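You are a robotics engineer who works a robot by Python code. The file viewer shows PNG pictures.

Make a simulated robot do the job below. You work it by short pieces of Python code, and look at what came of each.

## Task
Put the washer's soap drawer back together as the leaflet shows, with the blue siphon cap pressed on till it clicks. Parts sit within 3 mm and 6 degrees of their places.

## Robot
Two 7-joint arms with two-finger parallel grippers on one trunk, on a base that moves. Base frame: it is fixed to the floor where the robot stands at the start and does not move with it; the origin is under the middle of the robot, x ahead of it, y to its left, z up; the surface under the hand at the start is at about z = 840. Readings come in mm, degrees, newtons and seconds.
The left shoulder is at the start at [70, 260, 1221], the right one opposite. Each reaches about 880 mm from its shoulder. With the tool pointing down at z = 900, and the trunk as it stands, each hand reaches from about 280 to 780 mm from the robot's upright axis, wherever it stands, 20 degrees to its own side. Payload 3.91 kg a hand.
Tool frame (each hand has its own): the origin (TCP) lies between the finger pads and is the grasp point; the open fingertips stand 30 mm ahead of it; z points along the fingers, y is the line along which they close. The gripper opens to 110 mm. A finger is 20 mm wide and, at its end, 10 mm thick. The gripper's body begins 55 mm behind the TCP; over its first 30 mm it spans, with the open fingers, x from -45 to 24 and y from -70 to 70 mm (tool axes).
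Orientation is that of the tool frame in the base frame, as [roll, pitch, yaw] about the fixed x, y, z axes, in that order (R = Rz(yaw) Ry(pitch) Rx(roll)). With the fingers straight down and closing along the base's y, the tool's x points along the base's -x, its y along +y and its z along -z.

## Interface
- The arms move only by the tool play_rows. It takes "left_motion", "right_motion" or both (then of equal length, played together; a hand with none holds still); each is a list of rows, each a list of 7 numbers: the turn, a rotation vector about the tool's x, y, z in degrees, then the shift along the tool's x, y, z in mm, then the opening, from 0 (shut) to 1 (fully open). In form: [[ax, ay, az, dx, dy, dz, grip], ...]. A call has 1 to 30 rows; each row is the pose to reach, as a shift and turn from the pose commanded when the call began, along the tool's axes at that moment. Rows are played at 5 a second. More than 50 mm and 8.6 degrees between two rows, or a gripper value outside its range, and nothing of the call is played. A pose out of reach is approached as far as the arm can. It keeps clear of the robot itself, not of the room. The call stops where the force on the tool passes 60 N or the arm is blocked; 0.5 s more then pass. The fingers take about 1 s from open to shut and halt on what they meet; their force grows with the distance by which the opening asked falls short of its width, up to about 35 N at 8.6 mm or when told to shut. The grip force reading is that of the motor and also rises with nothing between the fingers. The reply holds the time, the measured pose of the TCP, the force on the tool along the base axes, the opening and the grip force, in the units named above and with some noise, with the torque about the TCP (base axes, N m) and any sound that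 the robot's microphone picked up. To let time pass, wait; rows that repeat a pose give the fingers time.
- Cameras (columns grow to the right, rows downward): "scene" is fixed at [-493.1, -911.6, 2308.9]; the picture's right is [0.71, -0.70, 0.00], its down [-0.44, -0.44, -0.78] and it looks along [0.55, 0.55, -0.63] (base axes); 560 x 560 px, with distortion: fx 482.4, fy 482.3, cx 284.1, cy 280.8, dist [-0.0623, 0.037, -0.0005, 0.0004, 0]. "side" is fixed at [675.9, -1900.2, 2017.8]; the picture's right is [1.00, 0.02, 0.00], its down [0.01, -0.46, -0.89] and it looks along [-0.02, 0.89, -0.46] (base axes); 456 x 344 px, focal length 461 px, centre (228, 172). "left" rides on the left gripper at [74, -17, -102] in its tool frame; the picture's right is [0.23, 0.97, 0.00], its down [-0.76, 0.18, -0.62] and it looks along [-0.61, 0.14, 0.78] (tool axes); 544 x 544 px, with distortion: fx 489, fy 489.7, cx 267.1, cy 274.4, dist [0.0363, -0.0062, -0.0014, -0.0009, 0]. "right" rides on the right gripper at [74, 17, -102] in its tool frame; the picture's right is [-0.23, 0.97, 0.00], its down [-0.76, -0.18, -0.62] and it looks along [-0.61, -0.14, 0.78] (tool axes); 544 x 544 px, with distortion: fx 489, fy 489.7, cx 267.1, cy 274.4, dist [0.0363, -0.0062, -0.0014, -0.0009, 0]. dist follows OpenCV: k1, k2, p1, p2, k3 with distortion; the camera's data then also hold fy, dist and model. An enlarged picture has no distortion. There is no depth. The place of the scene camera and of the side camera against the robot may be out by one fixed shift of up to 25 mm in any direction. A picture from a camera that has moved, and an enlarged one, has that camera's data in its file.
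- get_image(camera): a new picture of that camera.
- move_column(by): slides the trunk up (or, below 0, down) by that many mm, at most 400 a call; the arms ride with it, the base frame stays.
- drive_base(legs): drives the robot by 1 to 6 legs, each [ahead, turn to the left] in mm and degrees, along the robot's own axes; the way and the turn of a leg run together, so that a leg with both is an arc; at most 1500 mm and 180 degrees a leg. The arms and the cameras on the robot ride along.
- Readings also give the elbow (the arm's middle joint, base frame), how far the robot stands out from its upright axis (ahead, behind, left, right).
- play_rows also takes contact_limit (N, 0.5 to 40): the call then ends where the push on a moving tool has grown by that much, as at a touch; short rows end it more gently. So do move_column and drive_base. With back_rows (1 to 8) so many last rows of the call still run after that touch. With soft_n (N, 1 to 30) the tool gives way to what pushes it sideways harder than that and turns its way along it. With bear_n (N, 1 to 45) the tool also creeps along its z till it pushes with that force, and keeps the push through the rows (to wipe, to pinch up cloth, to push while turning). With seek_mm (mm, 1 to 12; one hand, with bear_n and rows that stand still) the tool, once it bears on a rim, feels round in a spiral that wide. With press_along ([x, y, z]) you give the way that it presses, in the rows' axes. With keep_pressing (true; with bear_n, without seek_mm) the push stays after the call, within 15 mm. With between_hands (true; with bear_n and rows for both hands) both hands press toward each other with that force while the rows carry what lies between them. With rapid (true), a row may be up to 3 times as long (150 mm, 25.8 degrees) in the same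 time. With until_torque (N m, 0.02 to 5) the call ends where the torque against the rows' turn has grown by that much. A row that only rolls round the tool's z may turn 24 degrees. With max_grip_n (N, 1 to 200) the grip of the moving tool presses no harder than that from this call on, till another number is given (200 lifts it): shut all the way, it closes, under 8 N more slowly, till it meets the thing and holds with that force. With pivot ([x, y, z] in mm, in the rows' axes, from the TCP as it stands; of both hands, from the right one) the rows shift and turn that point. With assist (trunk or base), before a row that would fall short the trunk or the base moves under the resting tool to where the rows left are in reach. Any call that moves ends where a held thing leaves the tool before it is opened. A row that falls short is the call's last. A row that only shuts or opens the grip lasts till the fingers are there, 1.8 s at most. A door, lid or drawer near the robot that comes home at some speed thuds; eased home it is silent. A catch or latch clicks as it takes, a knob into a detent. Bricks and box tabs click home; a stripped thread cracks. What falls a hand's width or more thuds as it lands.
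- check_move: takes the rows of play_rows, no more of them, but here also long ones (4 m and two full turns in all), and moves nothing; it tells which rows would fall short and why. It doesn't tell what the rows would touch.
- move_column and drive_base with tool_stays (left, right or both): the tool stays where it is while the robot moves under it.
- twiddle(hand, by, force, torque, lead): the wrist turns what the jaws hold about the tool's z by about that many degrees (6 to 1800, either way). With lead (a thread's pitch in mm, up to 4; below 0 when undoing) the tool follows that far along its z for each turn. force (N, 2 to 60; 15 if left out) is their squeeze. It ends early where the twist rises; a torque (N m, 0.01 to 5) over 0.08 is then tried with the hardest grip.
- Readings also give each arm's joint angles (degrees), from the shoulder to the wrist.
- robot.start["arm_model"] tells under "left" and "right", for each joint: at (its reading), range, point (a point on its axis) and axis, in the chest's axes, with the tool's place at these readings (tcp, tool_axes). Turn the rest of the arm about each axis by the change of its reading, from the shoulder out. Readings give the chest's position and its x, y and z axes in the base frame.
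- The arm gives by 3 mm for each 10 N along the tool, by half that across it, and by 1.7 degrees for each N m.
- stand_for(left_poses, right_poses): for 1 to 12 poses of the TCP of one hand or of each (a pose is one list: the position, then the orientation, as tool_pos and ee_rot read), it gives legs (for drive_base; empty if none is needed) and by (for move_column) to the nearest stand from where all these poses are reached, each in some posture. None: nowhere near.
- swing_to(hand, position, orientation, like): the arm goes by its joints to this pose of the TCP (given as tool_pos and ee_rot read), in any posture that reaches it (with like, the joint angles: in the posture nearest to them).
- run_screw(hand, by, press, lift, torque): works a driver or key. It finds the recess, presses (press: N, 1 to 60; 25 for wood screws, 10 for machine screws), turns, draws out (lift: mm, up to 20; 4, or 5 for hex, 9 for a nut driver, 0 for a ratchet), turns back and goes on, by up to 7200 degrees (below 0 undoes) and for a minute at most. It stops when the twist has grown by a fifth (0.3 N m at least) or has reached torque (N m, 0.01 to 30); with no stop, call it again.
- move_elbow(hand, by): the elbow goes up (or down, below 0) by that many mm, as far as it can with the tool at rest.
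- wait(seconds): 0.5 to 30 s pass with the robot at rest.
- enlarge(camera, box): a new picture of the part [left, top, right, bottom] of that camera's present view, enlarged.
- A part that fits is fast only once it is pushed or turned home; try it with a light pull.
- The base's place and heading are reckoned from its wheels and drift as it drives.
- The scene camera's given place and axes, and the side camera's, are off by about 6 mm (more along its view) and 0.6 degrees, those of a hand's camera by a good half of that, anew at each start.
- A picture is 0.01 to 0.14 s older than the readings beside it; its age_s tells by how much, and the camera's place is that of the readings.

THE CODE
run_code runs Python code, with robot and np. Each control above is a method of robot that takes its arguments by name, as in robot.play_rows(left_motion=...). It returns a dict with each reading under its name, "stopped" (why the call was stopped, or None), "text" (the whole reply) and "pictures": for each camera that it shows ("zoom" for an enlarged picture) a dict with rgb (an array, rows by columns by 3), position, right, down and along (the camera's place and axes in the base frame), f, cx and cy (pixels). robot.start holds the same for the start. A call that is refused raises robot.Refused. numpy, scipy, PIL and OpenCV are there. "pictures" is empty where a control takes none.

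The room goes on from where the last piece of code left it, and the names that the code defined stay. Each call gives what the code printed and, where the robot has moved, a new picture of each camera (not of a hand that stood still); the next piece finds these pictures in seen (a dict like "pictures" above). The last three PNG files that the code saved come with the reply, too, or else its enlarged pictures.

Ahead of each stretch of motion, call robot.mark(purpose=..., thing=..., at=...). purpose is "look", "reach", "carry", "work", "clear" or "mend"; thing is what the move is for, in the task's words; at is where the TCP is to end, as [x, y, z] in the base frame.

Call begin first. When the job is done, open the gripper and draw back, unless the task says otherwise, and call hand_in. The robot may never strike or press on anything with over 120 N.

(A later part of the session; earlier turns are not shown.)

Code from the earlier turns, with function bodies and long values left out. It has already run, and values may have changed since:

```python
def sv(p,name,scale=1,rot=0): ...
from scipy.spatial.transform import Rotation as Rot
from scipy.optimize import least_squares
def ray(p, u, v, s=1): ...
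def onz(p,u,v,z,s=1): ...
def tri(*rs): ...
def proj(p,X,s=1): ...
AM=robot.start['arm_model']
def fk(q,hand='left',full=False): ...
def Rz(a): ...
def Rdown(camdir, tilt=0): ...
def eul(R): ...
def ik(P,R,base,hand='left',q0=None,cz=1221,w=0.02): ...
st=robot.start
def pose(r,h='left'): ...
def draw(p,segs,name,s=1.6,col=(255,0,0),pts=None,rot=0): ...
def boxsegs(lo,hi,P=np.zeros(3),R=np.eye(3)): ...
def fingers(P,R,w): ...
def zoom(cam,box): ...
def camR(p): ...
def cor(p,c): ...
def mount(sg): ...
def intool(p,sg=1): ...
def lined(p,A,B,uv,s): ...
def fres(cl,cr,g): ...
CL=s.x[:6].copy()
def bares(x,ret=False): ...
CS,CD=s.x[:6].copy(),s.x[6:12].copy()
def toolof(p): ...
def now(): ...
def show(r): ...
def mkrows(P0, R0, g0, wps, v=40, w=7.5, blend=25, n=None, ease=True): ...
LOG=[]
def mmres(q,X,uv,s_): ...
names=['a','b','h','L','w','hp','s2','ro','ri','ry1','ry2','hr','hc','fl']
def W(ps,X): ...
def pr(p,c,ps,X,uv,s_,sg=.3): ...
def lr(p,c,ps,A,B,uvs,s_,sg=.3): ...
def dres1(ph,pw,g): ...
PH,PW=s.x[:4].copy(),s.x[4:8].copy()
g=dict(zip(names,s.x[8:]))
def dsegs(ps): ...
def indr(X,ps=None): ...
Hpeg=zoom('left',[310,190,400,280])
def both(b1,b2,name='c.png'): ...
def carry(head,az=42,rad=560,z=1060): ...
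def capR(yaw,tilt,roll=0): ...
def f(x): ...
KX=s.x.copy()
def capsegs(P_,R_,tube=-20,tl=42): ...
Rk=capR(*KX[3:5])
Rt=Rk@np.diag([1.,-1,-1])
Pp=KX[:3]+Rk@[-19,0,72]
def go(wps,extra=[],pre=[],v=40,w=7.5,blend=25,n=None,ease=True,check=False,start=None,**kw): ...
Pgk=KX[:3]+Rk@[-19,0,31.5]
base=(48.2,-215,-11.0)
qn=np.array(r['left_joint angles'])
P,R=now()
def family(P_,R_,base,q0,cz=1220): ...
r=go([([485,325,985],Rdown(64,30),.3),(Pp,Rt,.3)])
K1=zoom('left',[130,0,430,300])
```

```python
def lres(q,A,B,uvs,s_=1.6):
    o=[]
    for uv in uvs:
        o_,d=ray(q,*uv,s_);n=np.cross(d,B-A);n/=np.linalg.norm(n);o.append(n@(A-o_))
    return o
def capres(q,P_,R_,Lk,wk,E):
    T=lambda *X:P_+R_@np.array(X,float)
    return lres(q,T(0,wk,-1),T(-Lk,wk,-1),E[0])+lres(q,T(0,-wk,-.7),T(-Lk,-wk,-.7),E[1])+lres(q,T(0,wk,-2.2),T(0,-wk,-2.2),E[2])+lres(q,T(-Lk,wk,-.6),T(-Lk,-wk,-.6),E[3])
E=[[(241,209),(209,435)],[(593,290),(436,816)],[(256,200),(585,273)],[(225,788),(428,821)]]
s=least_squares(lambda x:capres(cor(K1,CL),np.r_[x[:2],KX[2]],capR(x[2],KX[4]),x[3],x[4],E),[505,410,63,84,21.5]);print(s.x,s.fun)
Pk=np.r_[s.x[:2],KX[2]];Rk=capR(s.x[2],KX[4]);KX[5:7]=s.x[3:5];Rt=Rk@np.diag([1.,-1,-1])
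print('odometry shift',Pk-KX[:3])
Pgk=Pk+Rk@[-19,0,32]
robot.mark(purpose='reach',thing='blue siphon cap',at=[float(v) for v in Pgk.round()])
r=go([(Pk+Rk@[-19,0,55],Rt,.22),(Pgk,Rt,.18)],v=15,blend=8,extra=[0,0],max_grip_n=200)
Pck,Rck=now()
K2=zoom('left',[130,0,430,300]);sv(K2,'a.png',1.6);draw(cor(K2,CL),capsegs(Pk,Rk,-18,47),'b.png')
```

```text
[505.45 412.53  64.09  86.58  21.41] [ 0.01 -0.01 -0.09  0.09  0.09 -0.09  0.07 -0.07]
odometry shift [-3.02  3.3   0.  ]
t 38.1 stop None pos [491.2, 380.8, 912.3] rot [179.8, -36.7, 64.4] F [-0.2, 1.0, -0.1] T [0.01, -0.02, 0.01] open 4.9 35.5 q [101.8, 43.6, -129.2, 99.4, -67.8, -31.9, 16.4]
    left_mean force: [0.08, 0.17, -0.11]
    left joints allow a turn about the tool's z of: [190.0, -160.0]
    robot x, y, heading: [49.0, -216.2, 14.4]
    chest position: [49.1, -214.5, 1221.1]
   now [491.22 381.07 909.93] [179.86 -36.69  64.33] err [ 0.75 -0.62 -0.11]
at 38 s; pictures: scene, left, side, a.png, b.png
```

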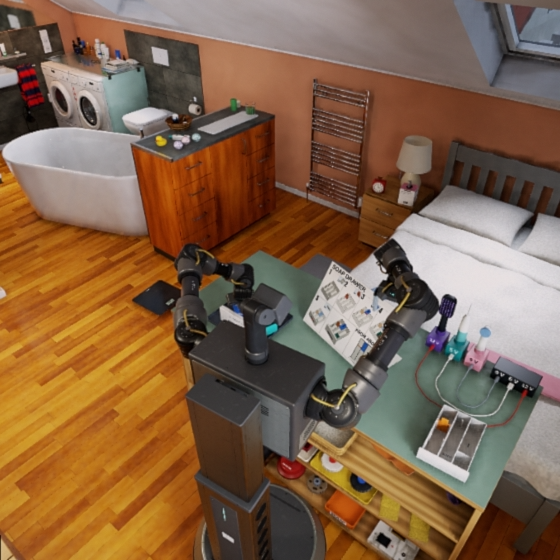

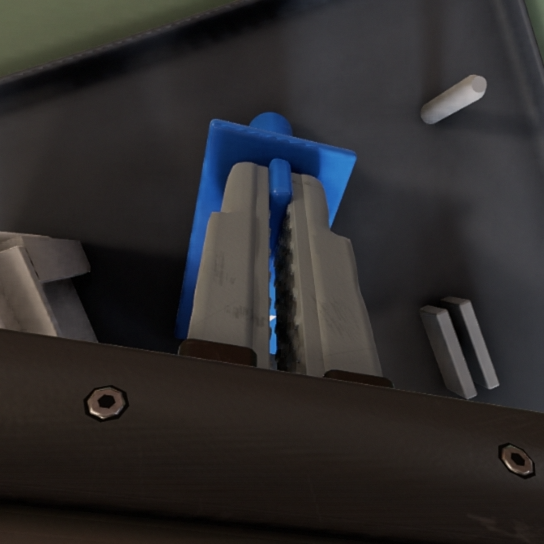

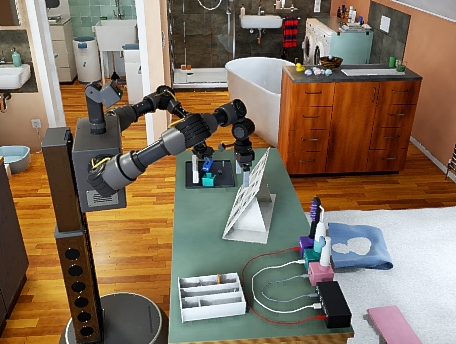

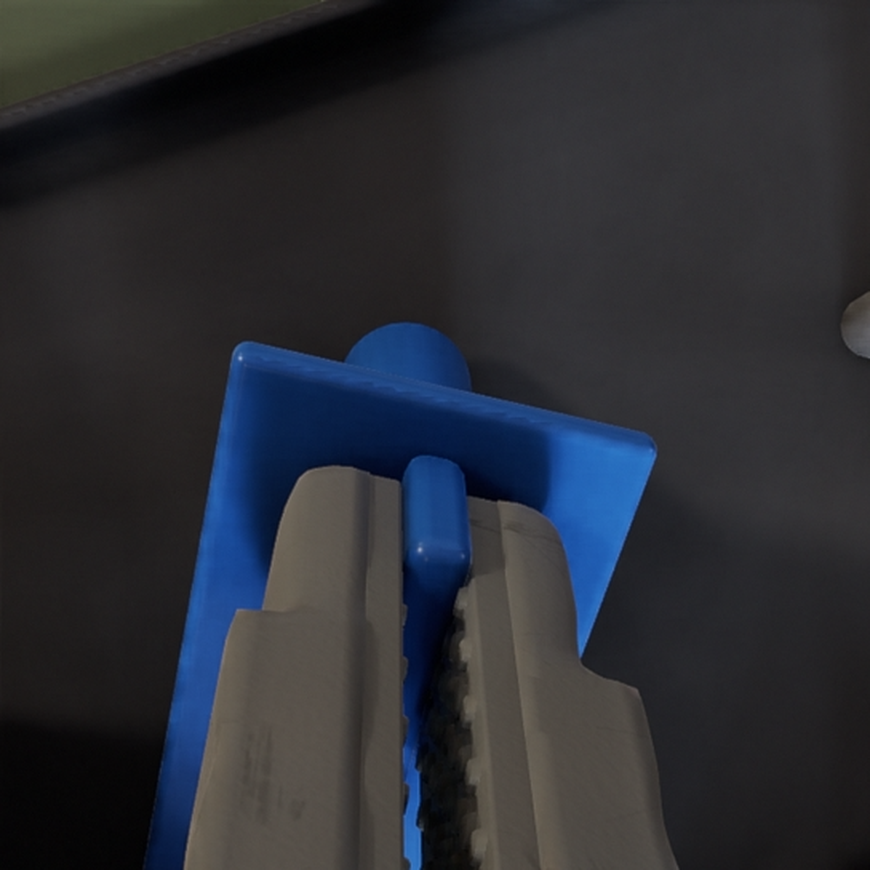

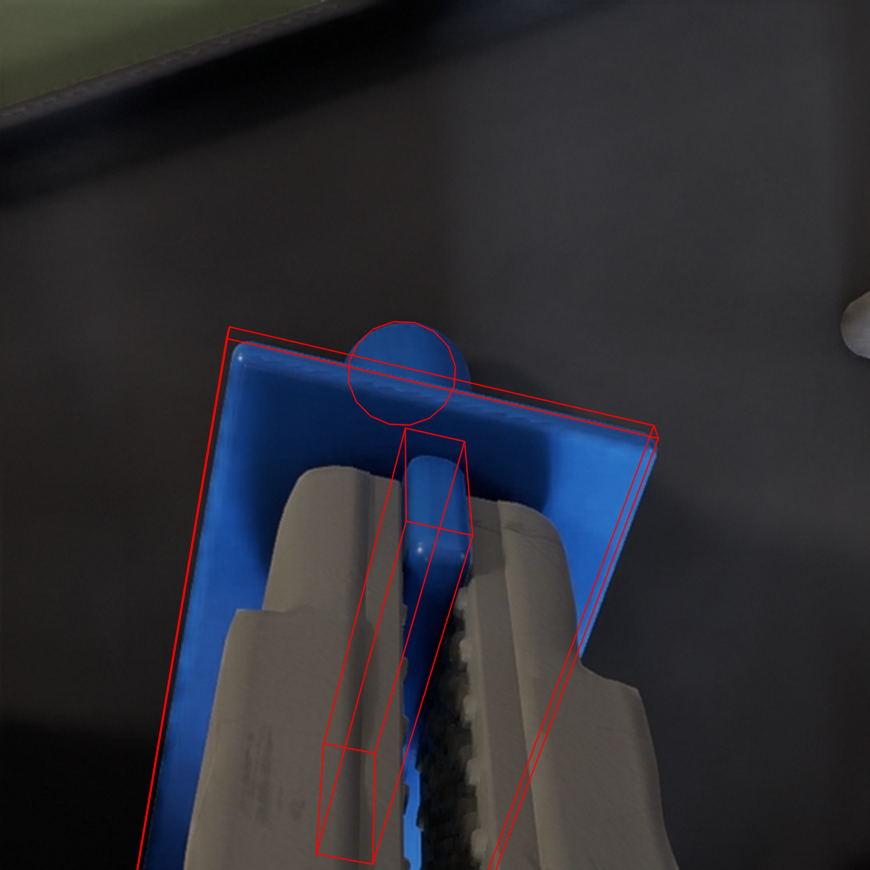

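```python
robot.mark(purpose='carry',thing='blue siphon cap',at=[652,-645,926])
Pc_=carry(14.4,37,575,1060);print(Pc_)
r=go([(Pck+[0,0,30],Rdown(65,32),0),([480,360,1010],Rdown(75,10),0),(Pc_,Rdown(92),0)])
r=robot.drive_base(legs=[[0,-87]]);show(r)
P,R=now();print(P,eul(R))
K3=zoom('left',[130,0,430,300]);sv(K3,'a.png',1.6)
def boxat(cam,X,hw,hh=None):
    p=st['pictures'][cam];q=cor(p,CS if cam=='scene' else CD);Xc=np.array(X)-q['position'];x=Xc@q['right']/(Xc@q['along']);y=Xc@q['down']/(Xc@q['along'])
    k=1
    if cam=='scene': r2=x*x+y*y;k=1-0.0623*r2+0.037*r2*r2
    u=p['cx']+p['f']*x*k;v=p['cy']+p['f']*y*k;hh=hh or hw
    return [int(round(u))-hw,int(round(v))-hh,int(round(u))+hw,int(round(v))+hh]
Sk=zoom('scene',boxat('scene',P+R@[-15,0,45],25));Dk=zoom('side',boxat('side',P+R@[-15,0,45],24,18));Pk3,Rk3=P,R
Fl=np.diag([1.,-1,-1])
draw(cor(Sk,CS),capsegs(P+R@[18,0,32],R@Fl,-18,47)+fingers(P,R,6),'b.png');draw(cor(Dk,CD),capsegs(P+R@[18,0,32],R@Fl,-18,47)+fingers(P,R,6),'c.png',2)
```

```text
[ 405.73  234.87 1060.  ]
t 40.5 stop None pos [408.1, 234.0, 1063.4] rot [-179.8, 0.2, 91.9] F [0.1, -0.2, -0.3] T [0.02, 0.04, 0.01] open 4.9 35.2 q [126.8, 47.6, -122.5, 118.2, -75.1, 19.3, 53.8]
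    left joints allow a turn about the tool's z of: [220.0, -110.0]
    robot x, y, heading: [49.0, -216.2, 14.4]
    chest position: [48.9, -214.4, 1220.8]
   now [ 405.51  234.51 1060.75] [179.96   0.18  91.96] err [-0.22 -0.37  0.75]
t 44.8 stop None pos [503.9, -565.1, 1062.9] rot [180.0, 0.3, 2.9] F [0.8, -0.3, 0.1] T [-0.01, 0.01, -0.03] open 4.9 35.0 q [126.8, 47.7, -122.4, 118.2, -75.2, 19.3, 53.8]
    robot x, y, heading: [49.5, -219.0, -74.7]
    chest position: [49.5, -214.4, 1220.9]
[ 503.75 -564.04 1061.35] [179.99   0.12   2.88]
at 45 s; pictures: scene, right, left, side, a.png, b.png, c.png
```

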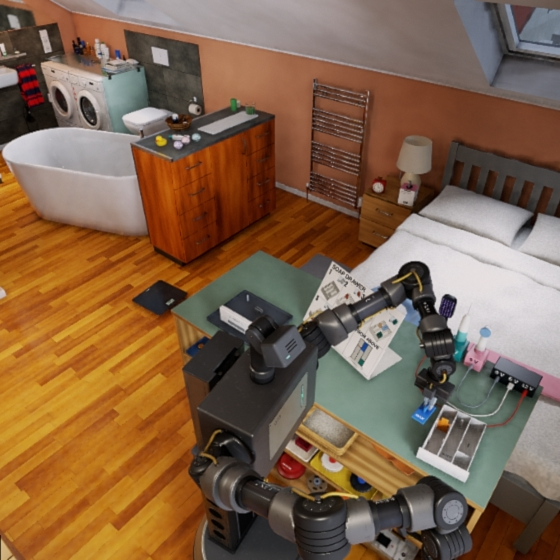

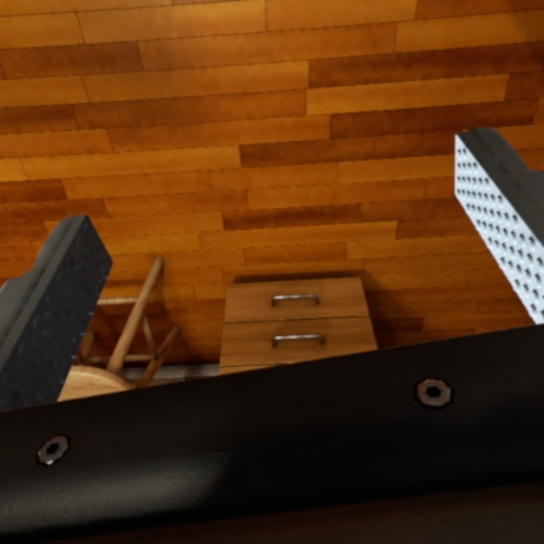

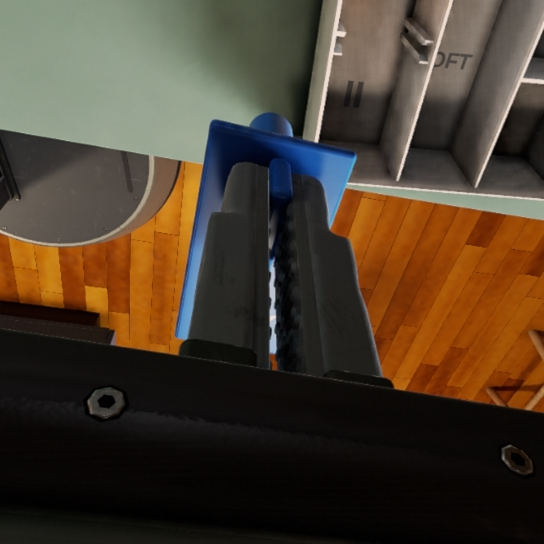

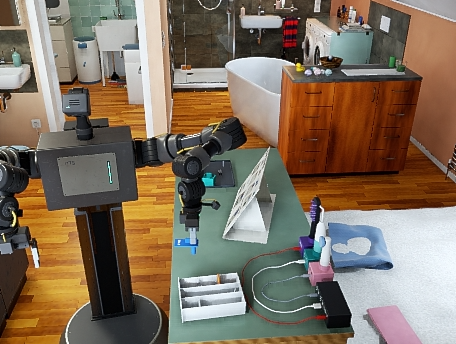

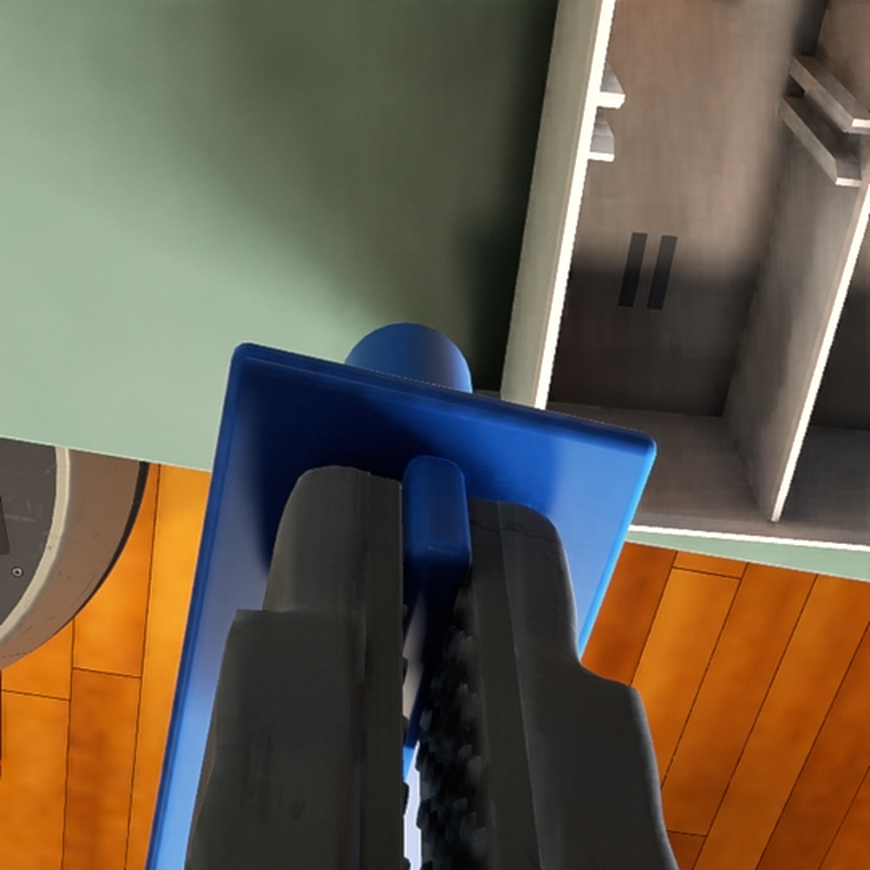

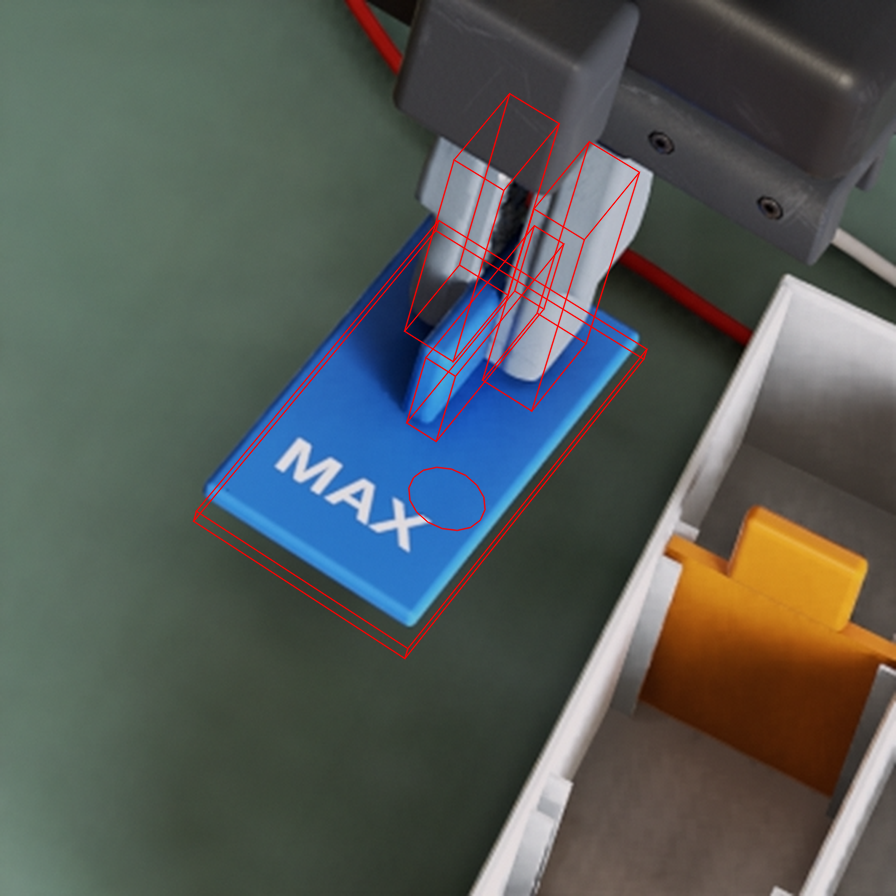

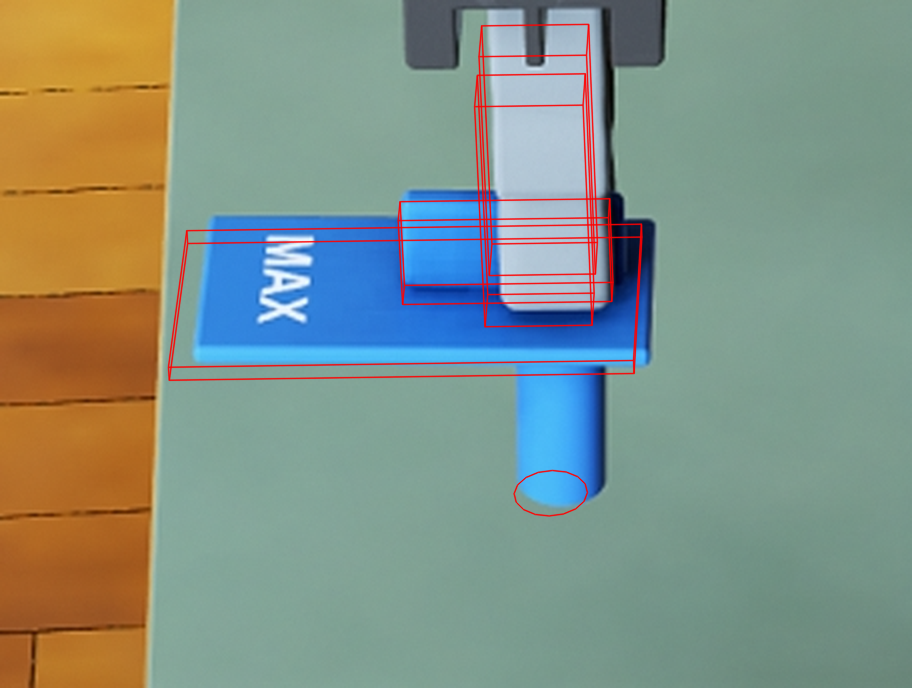

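```python
J1=zoom('left',[294,0,544,250]);sv(J1,'a.png',1.6)
E3=[[(233,350),(146,869)],[(656,454),(583,657)],[(249,342),(648,432)],[]]
ES=[[(205,486),(430,216)],[(638,342),(415,623)],[(597,308),(637,334)],[(206,495),(408,627)]]
def circ(q,C,R_,rad,uvs,s_=1.6):
    o=[]
    for uv in uvs:
        o_,d=ray(q,*uv,s_);n=R_[:,2];X=o_+d*((C-o_)@n)/(d@n);o.append(np.linalg.norm(X-C)-rad)
    return o
def f(x):
    p=x[:3];Rr=Fl@capR(x[3],x[4],x[5]);Lk,wk,tx,tl,tr=x[6:11];o=[]
    q=cor(intool(K3),CL)
    o+=[e/.15 for e in capres(q,p,Rr,Lk,wk,E3)+circ(q,p+Rr@[tx,0,-tl],Rr,tr,[(352,350),(375,329),(405,322),(440,331),(461,351)])]
    Pw=Pk3+Rk3@p+x[11:14];Rw=Rk3@Rr;T=lambda *X:Pw+Rw@np.array(X,float);q=cor(Dk,CD)
    e=lres(q,T(0,-wk,-2.7),T(-Lk,-wk,-2.7),[(200,362),(643,366)],2)+lres(q,T(0,wk,-.4),T(-Lk,wk,-.4),[(216,216),(648,220)],2)+lres(q,T(0,wk,-1.5),T(0,-wk,-1.5),[(656,228),(649,358)],2)+lres(q,T(-Lk,wk,-1.5),T(-Lk,-wk,-1.5),[(210,222),(193,355)],2)
    e+=lres(q,T(tx-tr,0,0),T(tx-tr,0,-tl),[(518,385),(518,480)],2)+lres(q,T(tx+tr,0,0),T(tx+tr,0,-tl),[(605,385),(605,480)],2)+circ(q,T(tx,0,-tl),Rw,tr,[(561,506)],2)
    F=lambda *X:Pk3+x[11:14]+Rk3@np.array(X,float)
    e+=lres(q,F(-10,9,0),F(-10,9,30),[(497,200),(499,290)],2)+lres(q,F(10,9,0),F(10,9,30),[(607,200),(609,290)],2)+lres(q,F(-10,12,29.5),F(10,12,29.5),[(555,310)],2)
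    o+=[v/.3 for v in e]
    q=cor(Sk,CS);Pw=Pk3+Rk3@p+x[14:17]
    o+=[v/.4 for v in capres(q,Pw,Rw,Lk,wk,ES)]
    o+=list(x[11:17]/5)+[x[3]/.5,x[5]/.5,x[1]/.3]
    return o
s=least_squares(f,np.r_[18,0,32,0,0,0,85,21.5,-17,47,8,np.zeros(6)]);print(s.x,np.abs(s.fun).max());print(np.sqrt(np.diag(np.linalg.inv(s.jac.T@s.jac))))
KT=s.x.copy();KP=KT[:3];KR=Fl@capR(*KT[3:6]);print('tube end in tool',KP+KR@[KT[8],0,-KT[9]])
a,b,h,L,w,hp=[g[n] for n in names[:6]]
def f(x):
    ph=np.r_[x[:2],PH[2],x[2]]
    return lr(K3,CL,ph,(0,b,h),(L,b,h),[(607,0),(540,405)],1.6)+lr(K3,CL,ph,(0,a,h),(L,a,h),[(868,200),(776,519)],1.6)+lr(K3,CL,ph,(0,w,hp),(0,-w,hp),[(635,527),(869,547)],1.6)
s=least_squares(f,[PH[0],PH[1],PH[3]]);print(s.x,s.fun);PH1=PH.copy();PH=np.r_[s.x[:2],PH[2],s.x[2]]
draw(cor(J1,CL),dsegs(PH),'b.png');sv(Hpeg,'c.png',1.6)
```

```text
[ 18.23  -0.04  32.87   0.09  -1.25   0.03  85.67  21.45 -17.69  46.03   8.46   2.26   6.32  -2.13  -0.82   0.55   5.44] 1.999817778689802
[0.15 0.1  0.33 0.12 0.22 0.16 0.29 0.08 0.23 0.33 0.12 0.42 3.52 2.64 2.69 0.99 3.51]
tube end in tool [-0.46 -0.04 78.5 ]
[ 464.29 -679.77   10.86] [ 0.12  0.41 -0.27 -0.29  0.06 -0.06]
at 45 s; pictures: a.png, b.png, c.png
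```

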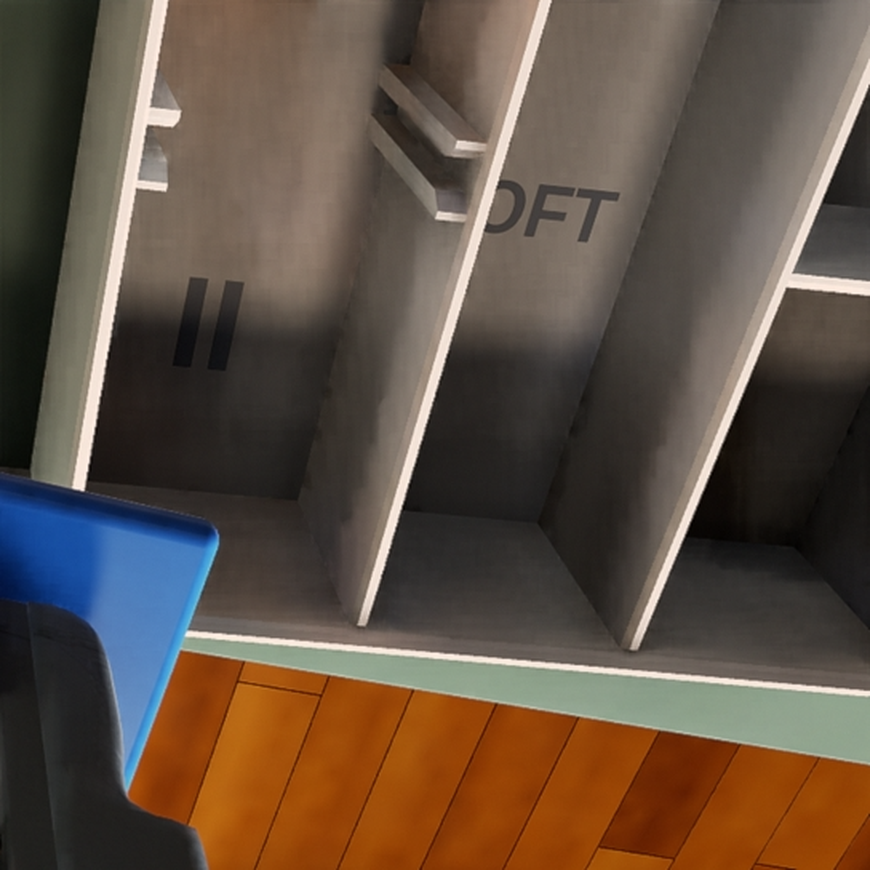

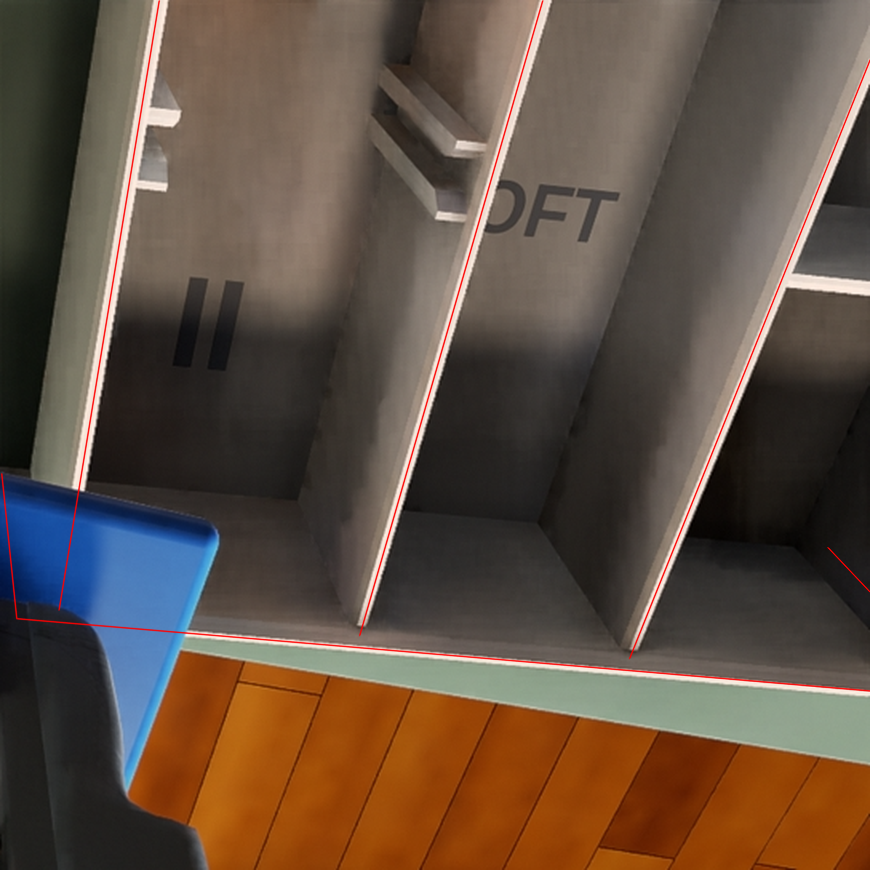

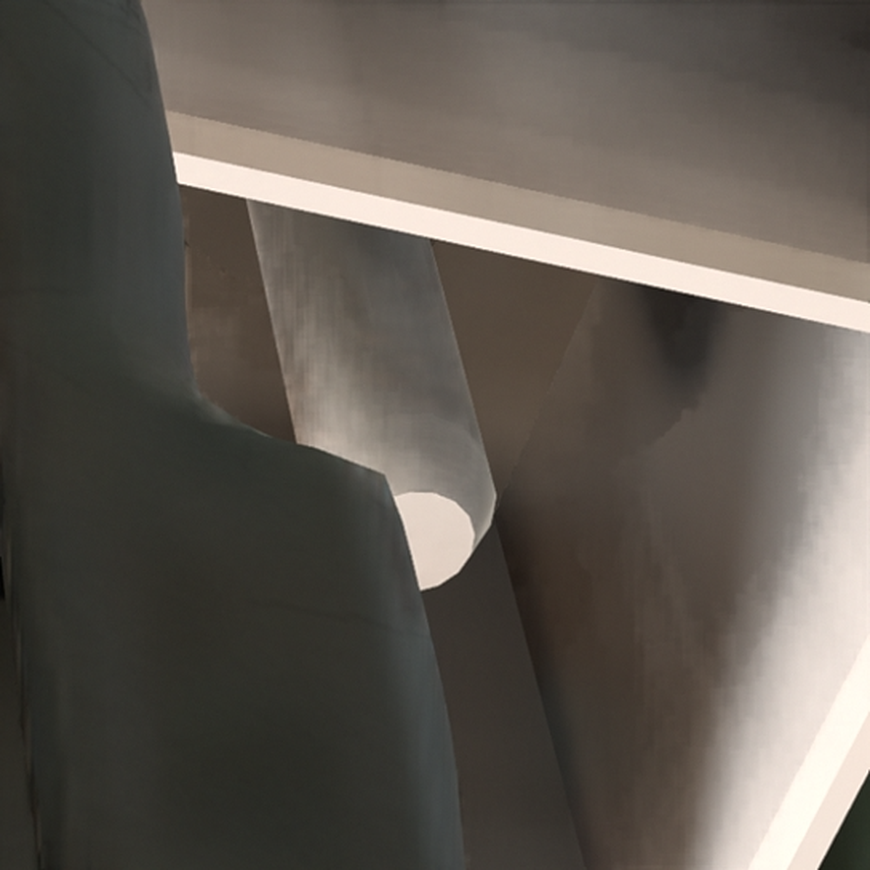

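```python
for z in(41,42.6,44,46): print(indr(onz(cor(Hpeg,CL),419,540,PH1[2]+z,1.6),PH1))
TE=KP+KR@[KT[8],0,-KT[9]]
def captarget(z,px=194.7):
    Rt_=Rz(PH[3])@KR.T;return W(PH,(px,0,z))-Rt_@TE,Rt_
Pt,Rt=captarget(72);print(Pt,eul(Rt))
r=go([(Pt+[0,0,28],Rt,0),(Pt,Rt,0)],blend=15)
P,R=now();print('tube end in drawer',indr(P+R@TE))
K4=zoom('left',[130,0,430,300]);sv(K4,'a.png',1.6)
K5=zoom('left',[0,0,544,544]);draw(cor(K5,CL),dsegs(PH),'b.png',pts=[W(PH,(194.7,0,43))])
_=both(boxat('scene',P+[-10,0,-70],24),boxat('side',P+[-10,0,-70],24,18))
```

```text
[195.76  -3.12  41.  ]
[195.16  -2.1   42.6 ]
[194.64  -1.21  44.  ]
[193.9    0.06  46.  ]
[ 654.27 -643.31  991.08] [179.97  -1.25  10.77]
t 46.7 stop None pos [655.2, -644.0, 992.5] rot [179.9, -1.3, 11.0] F [-0.6, 0.0, -1.6] T [0.02, -0.01, 0.01] open 4.9 35.1 q [114.1, 43.8, -132.0, 77.9, -69.7, 20.6, 27.2]
    left joints allow a turn about the tool's z of: [200.0, -150.0]
    robot x, y, heading: [49.5, -219.0, -74.6]
    chest position: [48.8, -214.6, 1220.6]
   now [ 651.64 -643.06  990.21] [179.88  -1.19  10.9 ] err [-2.64  0.25 -0.86]
tube end in drawer [192.08   0.62  71.13]
at 47 s; pictures: scene, left, side, a.png, b.png, c.png
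```

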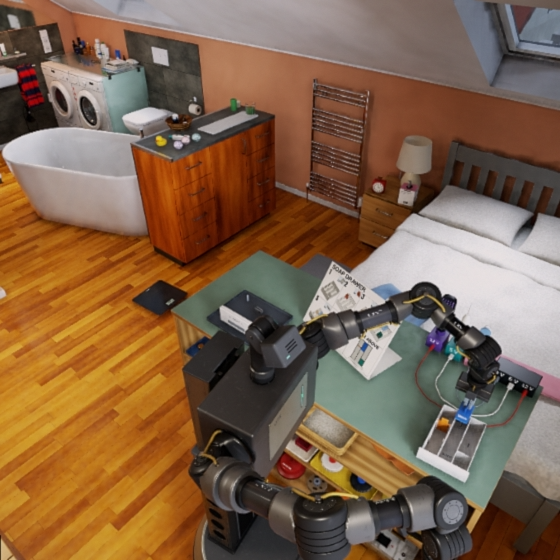

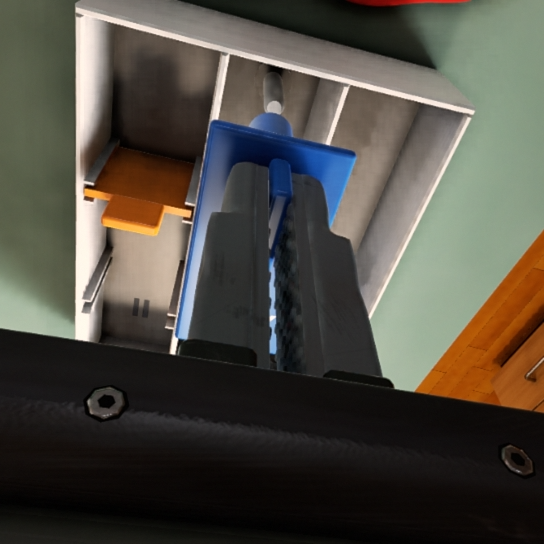

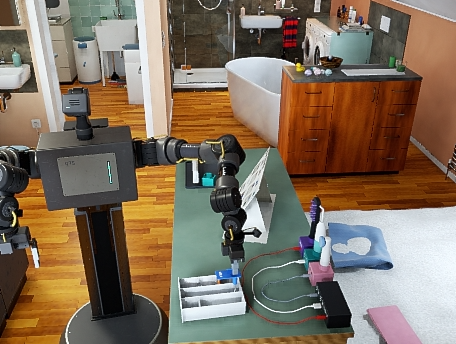

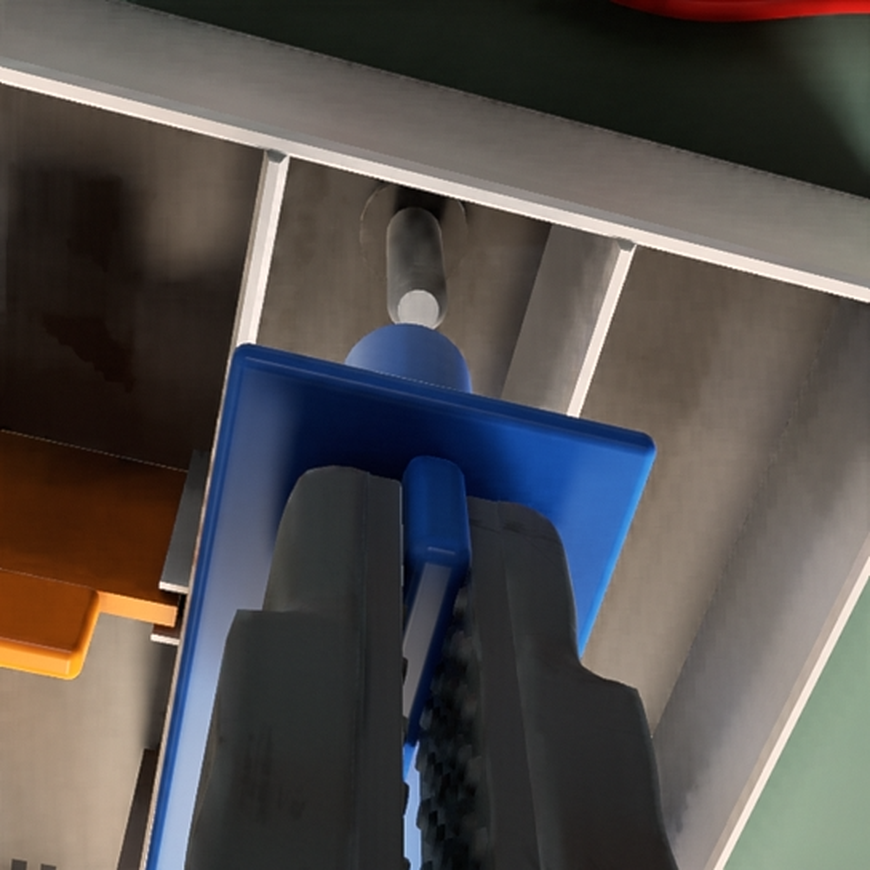

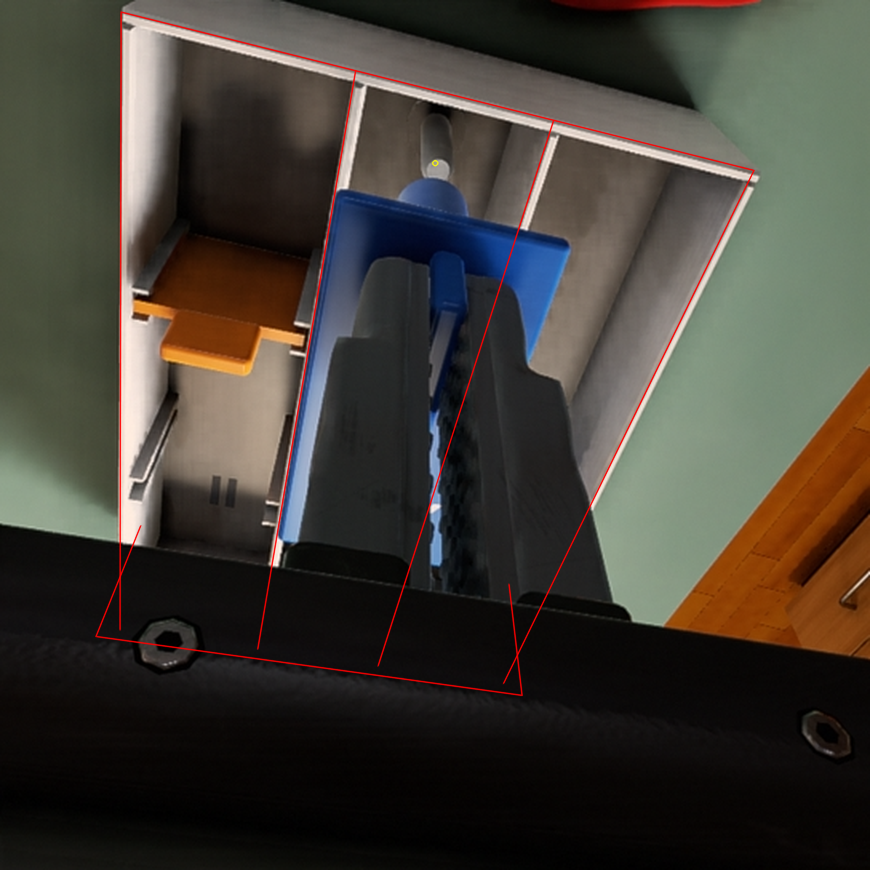

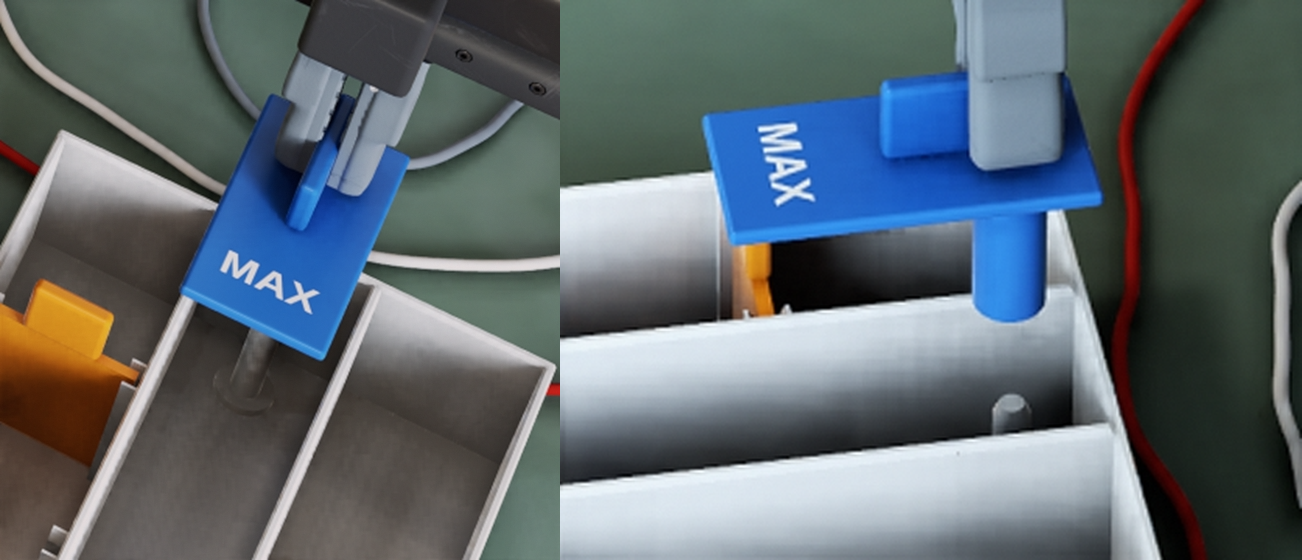

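```python
def f(x):
    ph=np.r_[x[:2],x[3],x[2]]
    return lr(K4,CL,ph,(L,b,h),(L,-b,h),[(0,72),(869,293)],1.6)+lr(K4,CL,ph,(0,a,h),(L,a,h),[(276,162),(245,343)],1.6)+lr(K4,CL,ph,(0,-a,h),(L,-a,h),[(626,252),(574,413)],1.6)+lr(K4,CL,ph,(0,-b,h),(L,-b,h),[(869,558),(712,869)],1.6)+lr(K5,CL,ph,(0,b,h),(L,b,h),[(127,35),(124,535)],1.6,.6)+pr(K4,CL,ph,(x[4],0,44.6),(418,309),1.6)+pr(K4,CL,ph,(x[4],0,5.5),(413,233),1.6,.5)+[(x[3]-840.6)/1.]
s=least_squares(f,[PH[0],PH[1],PH[3],PH[2],194.5]);print(s.x,s.fun)
PH=np.r_[s.x[:2],s.x[3],s.x[2]];PX=s.x[4]
print('tube end in drawer',indr(P+R@TE),'cap rear',indr(P+R@KP),eul(R@KR))
for r_ in LOG:
    pp=r_['pictures'].get('left');print(np.array(r_['left_tool_pos']), toolof(pp)[0] if pp else None)
```

```text
[ 462.71 -680.31   10.49  839.3   194.7 ] [-0.35  0.35  0.04 -0.74 -0.56 -1.31  0.22  1.36  0.93 -0.78  0.62  0.72  0.64 -0.75 -1.3 ]
tube end in drawer [193.72   2.1   72.41] cap rear [211.45   2.33 118.43] [-0.09  0.06 10.98]
[566.9 321.7 962.5] None
[566.1 321.6 921.1] None
[ 564.6  299.6 1022.5] None
[ 602.2 -601.6 1000.1] None
[ 593.9 -611.2  974.9] None
[ 593.  -607.6  920.7] None
[ 504.6 -540.4 1061.6] None
[ 497.2  204.9 1022.9] None
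[483.  357.8 943.1] None
[491.2 380.8 912.3] None
[ 408.1  234.  1063.4] None
[ 655.2 -644.   992.5] None
at 47 s; pictures: none, as the robot has not moved
```

```python
Pt,Rt=captarget(48,194.4)
r=go([(Pt+[0,0,14],Rt,0),(Pt,Rt,0)],v=8,blend=2)
P,R=now();print('tube end in drawer',indr(P+R@TE))
K6=zoom('left',[130,0,430,300]);draw(cor(K6,CL),dsegs(PH),'a.png')
_=both(boxat('scene',P+[-10,0,-60],24),boxat('side',P+[-10,0,-60],24,18))
```

```text
t 48.2 stop None pos [656.0, -647.0, 968.3] rot [-180.0, -1.3, 10.5] F [-0.2, -0.4, -0.2] T [-0.03, -0.04, 0.0] open 4.9 35.0 q [109.7, 44.2, -128.7, 76.1, -69.8, 18.2, 25.7]
    left joints allow a turn about the tool's z of: [200.0, -150.0]
    robot x, y, heading: [49.5, -219.0, -74.6]
    chest position: [49.3, -215.0, 1220.4]
   now [ 655.07 -645.79  967.  ] [179.98  -1.34  10.34] err [ 2.43 -0.65  1.2 ]
tube end in drawer [196.79  -1.08  49.2 ]
at 48 s; pictures: scene, left, side, a.png, c.png
```

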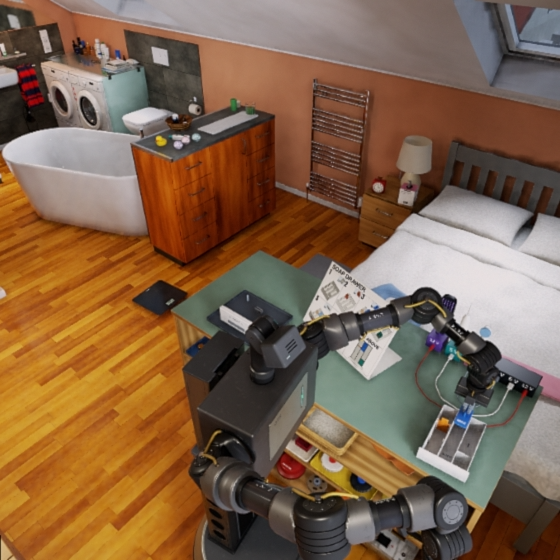

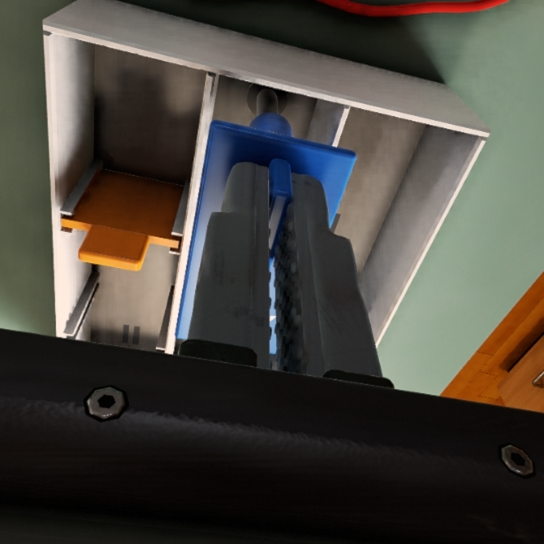

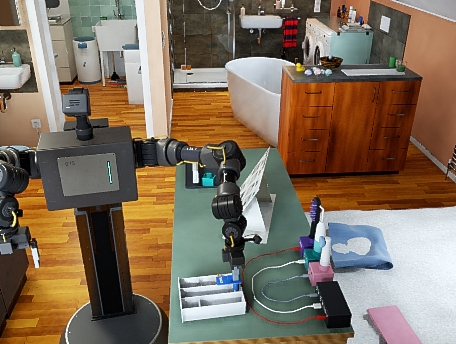

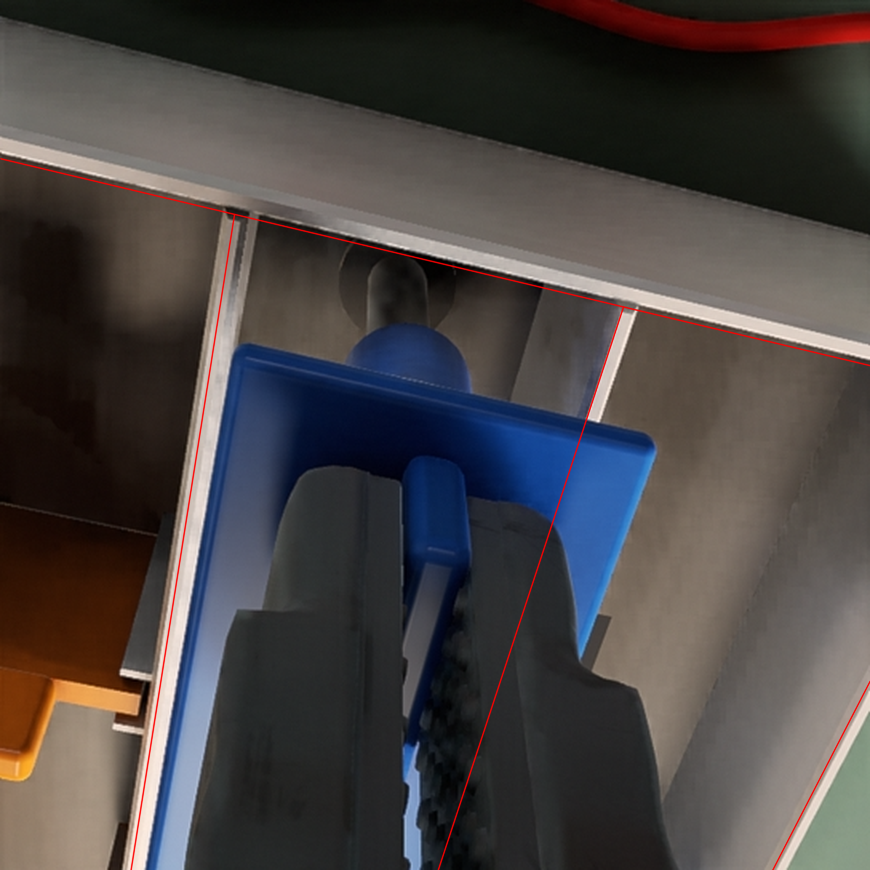

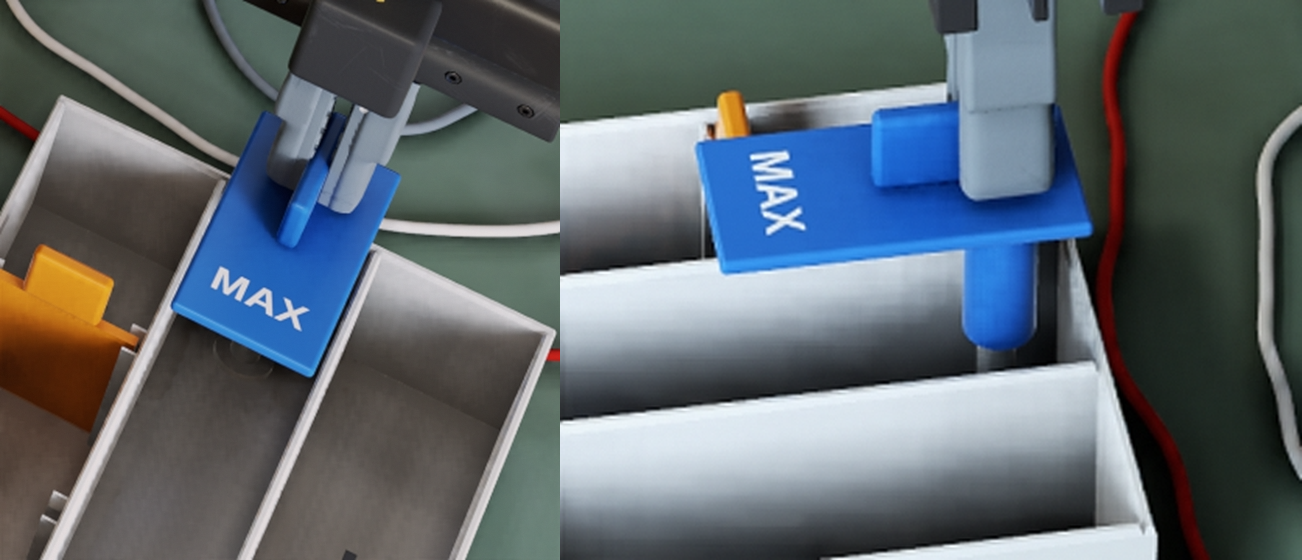

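```python
P,R=now();D=Rz(PH[3])
d=D@[-0.7,0.5,0]
r=go([(P+d+[0,0,-3],R,0),(P+d+[0,0,-46],R,0)],v=4,blend=.1,contact_limit=6)
P,R=now();print('tube end in drawer',indr(P+R@TE))
K7=zoom('left',[130,0,430,300]);sv(K7,'a.png',1.6)
_=both(boxat('scene',P+[-10,0,-30],24),boxat('side',P+[-10,0,-30],24,18))
```

```text
t 51.6 stop stopped in row 14 (left hand): the force on the tool changed by as much as was asked; the commanded pose now lies on the row's line, as far along as the tool got pos [654.7, -645.8, 927.9] rot [179.9, -1.3, 10.4] F [0.8, 0.1, 0.9] T [0.0, -0.03, 0.02] open 4.9 35.4 q [102.9, 44.9, -124.3, 74.4, -68.5, 14.2, 24.7]
    left joints allow a turn about the tool's z of: [200.0, -150.0]
    robot x, y, heading: [49.5, -219.0, -74.6]
    chest position: [48.0, -215.6, 1220.9]
    stopped in row 14 (left hand): the force on the tool changed by as much as was asked; the commanded pose now lies on the row's line, as far along as the tool got
   now [ 654.4  -645.71  925.97] [179.81  -1.32  10.36] err [ 0.12 -0.29  4.97]
tube end in drawer [196.13  -1.11   8.17]
at 52 s; pictures: scene, left, side, a.png, c.png
```

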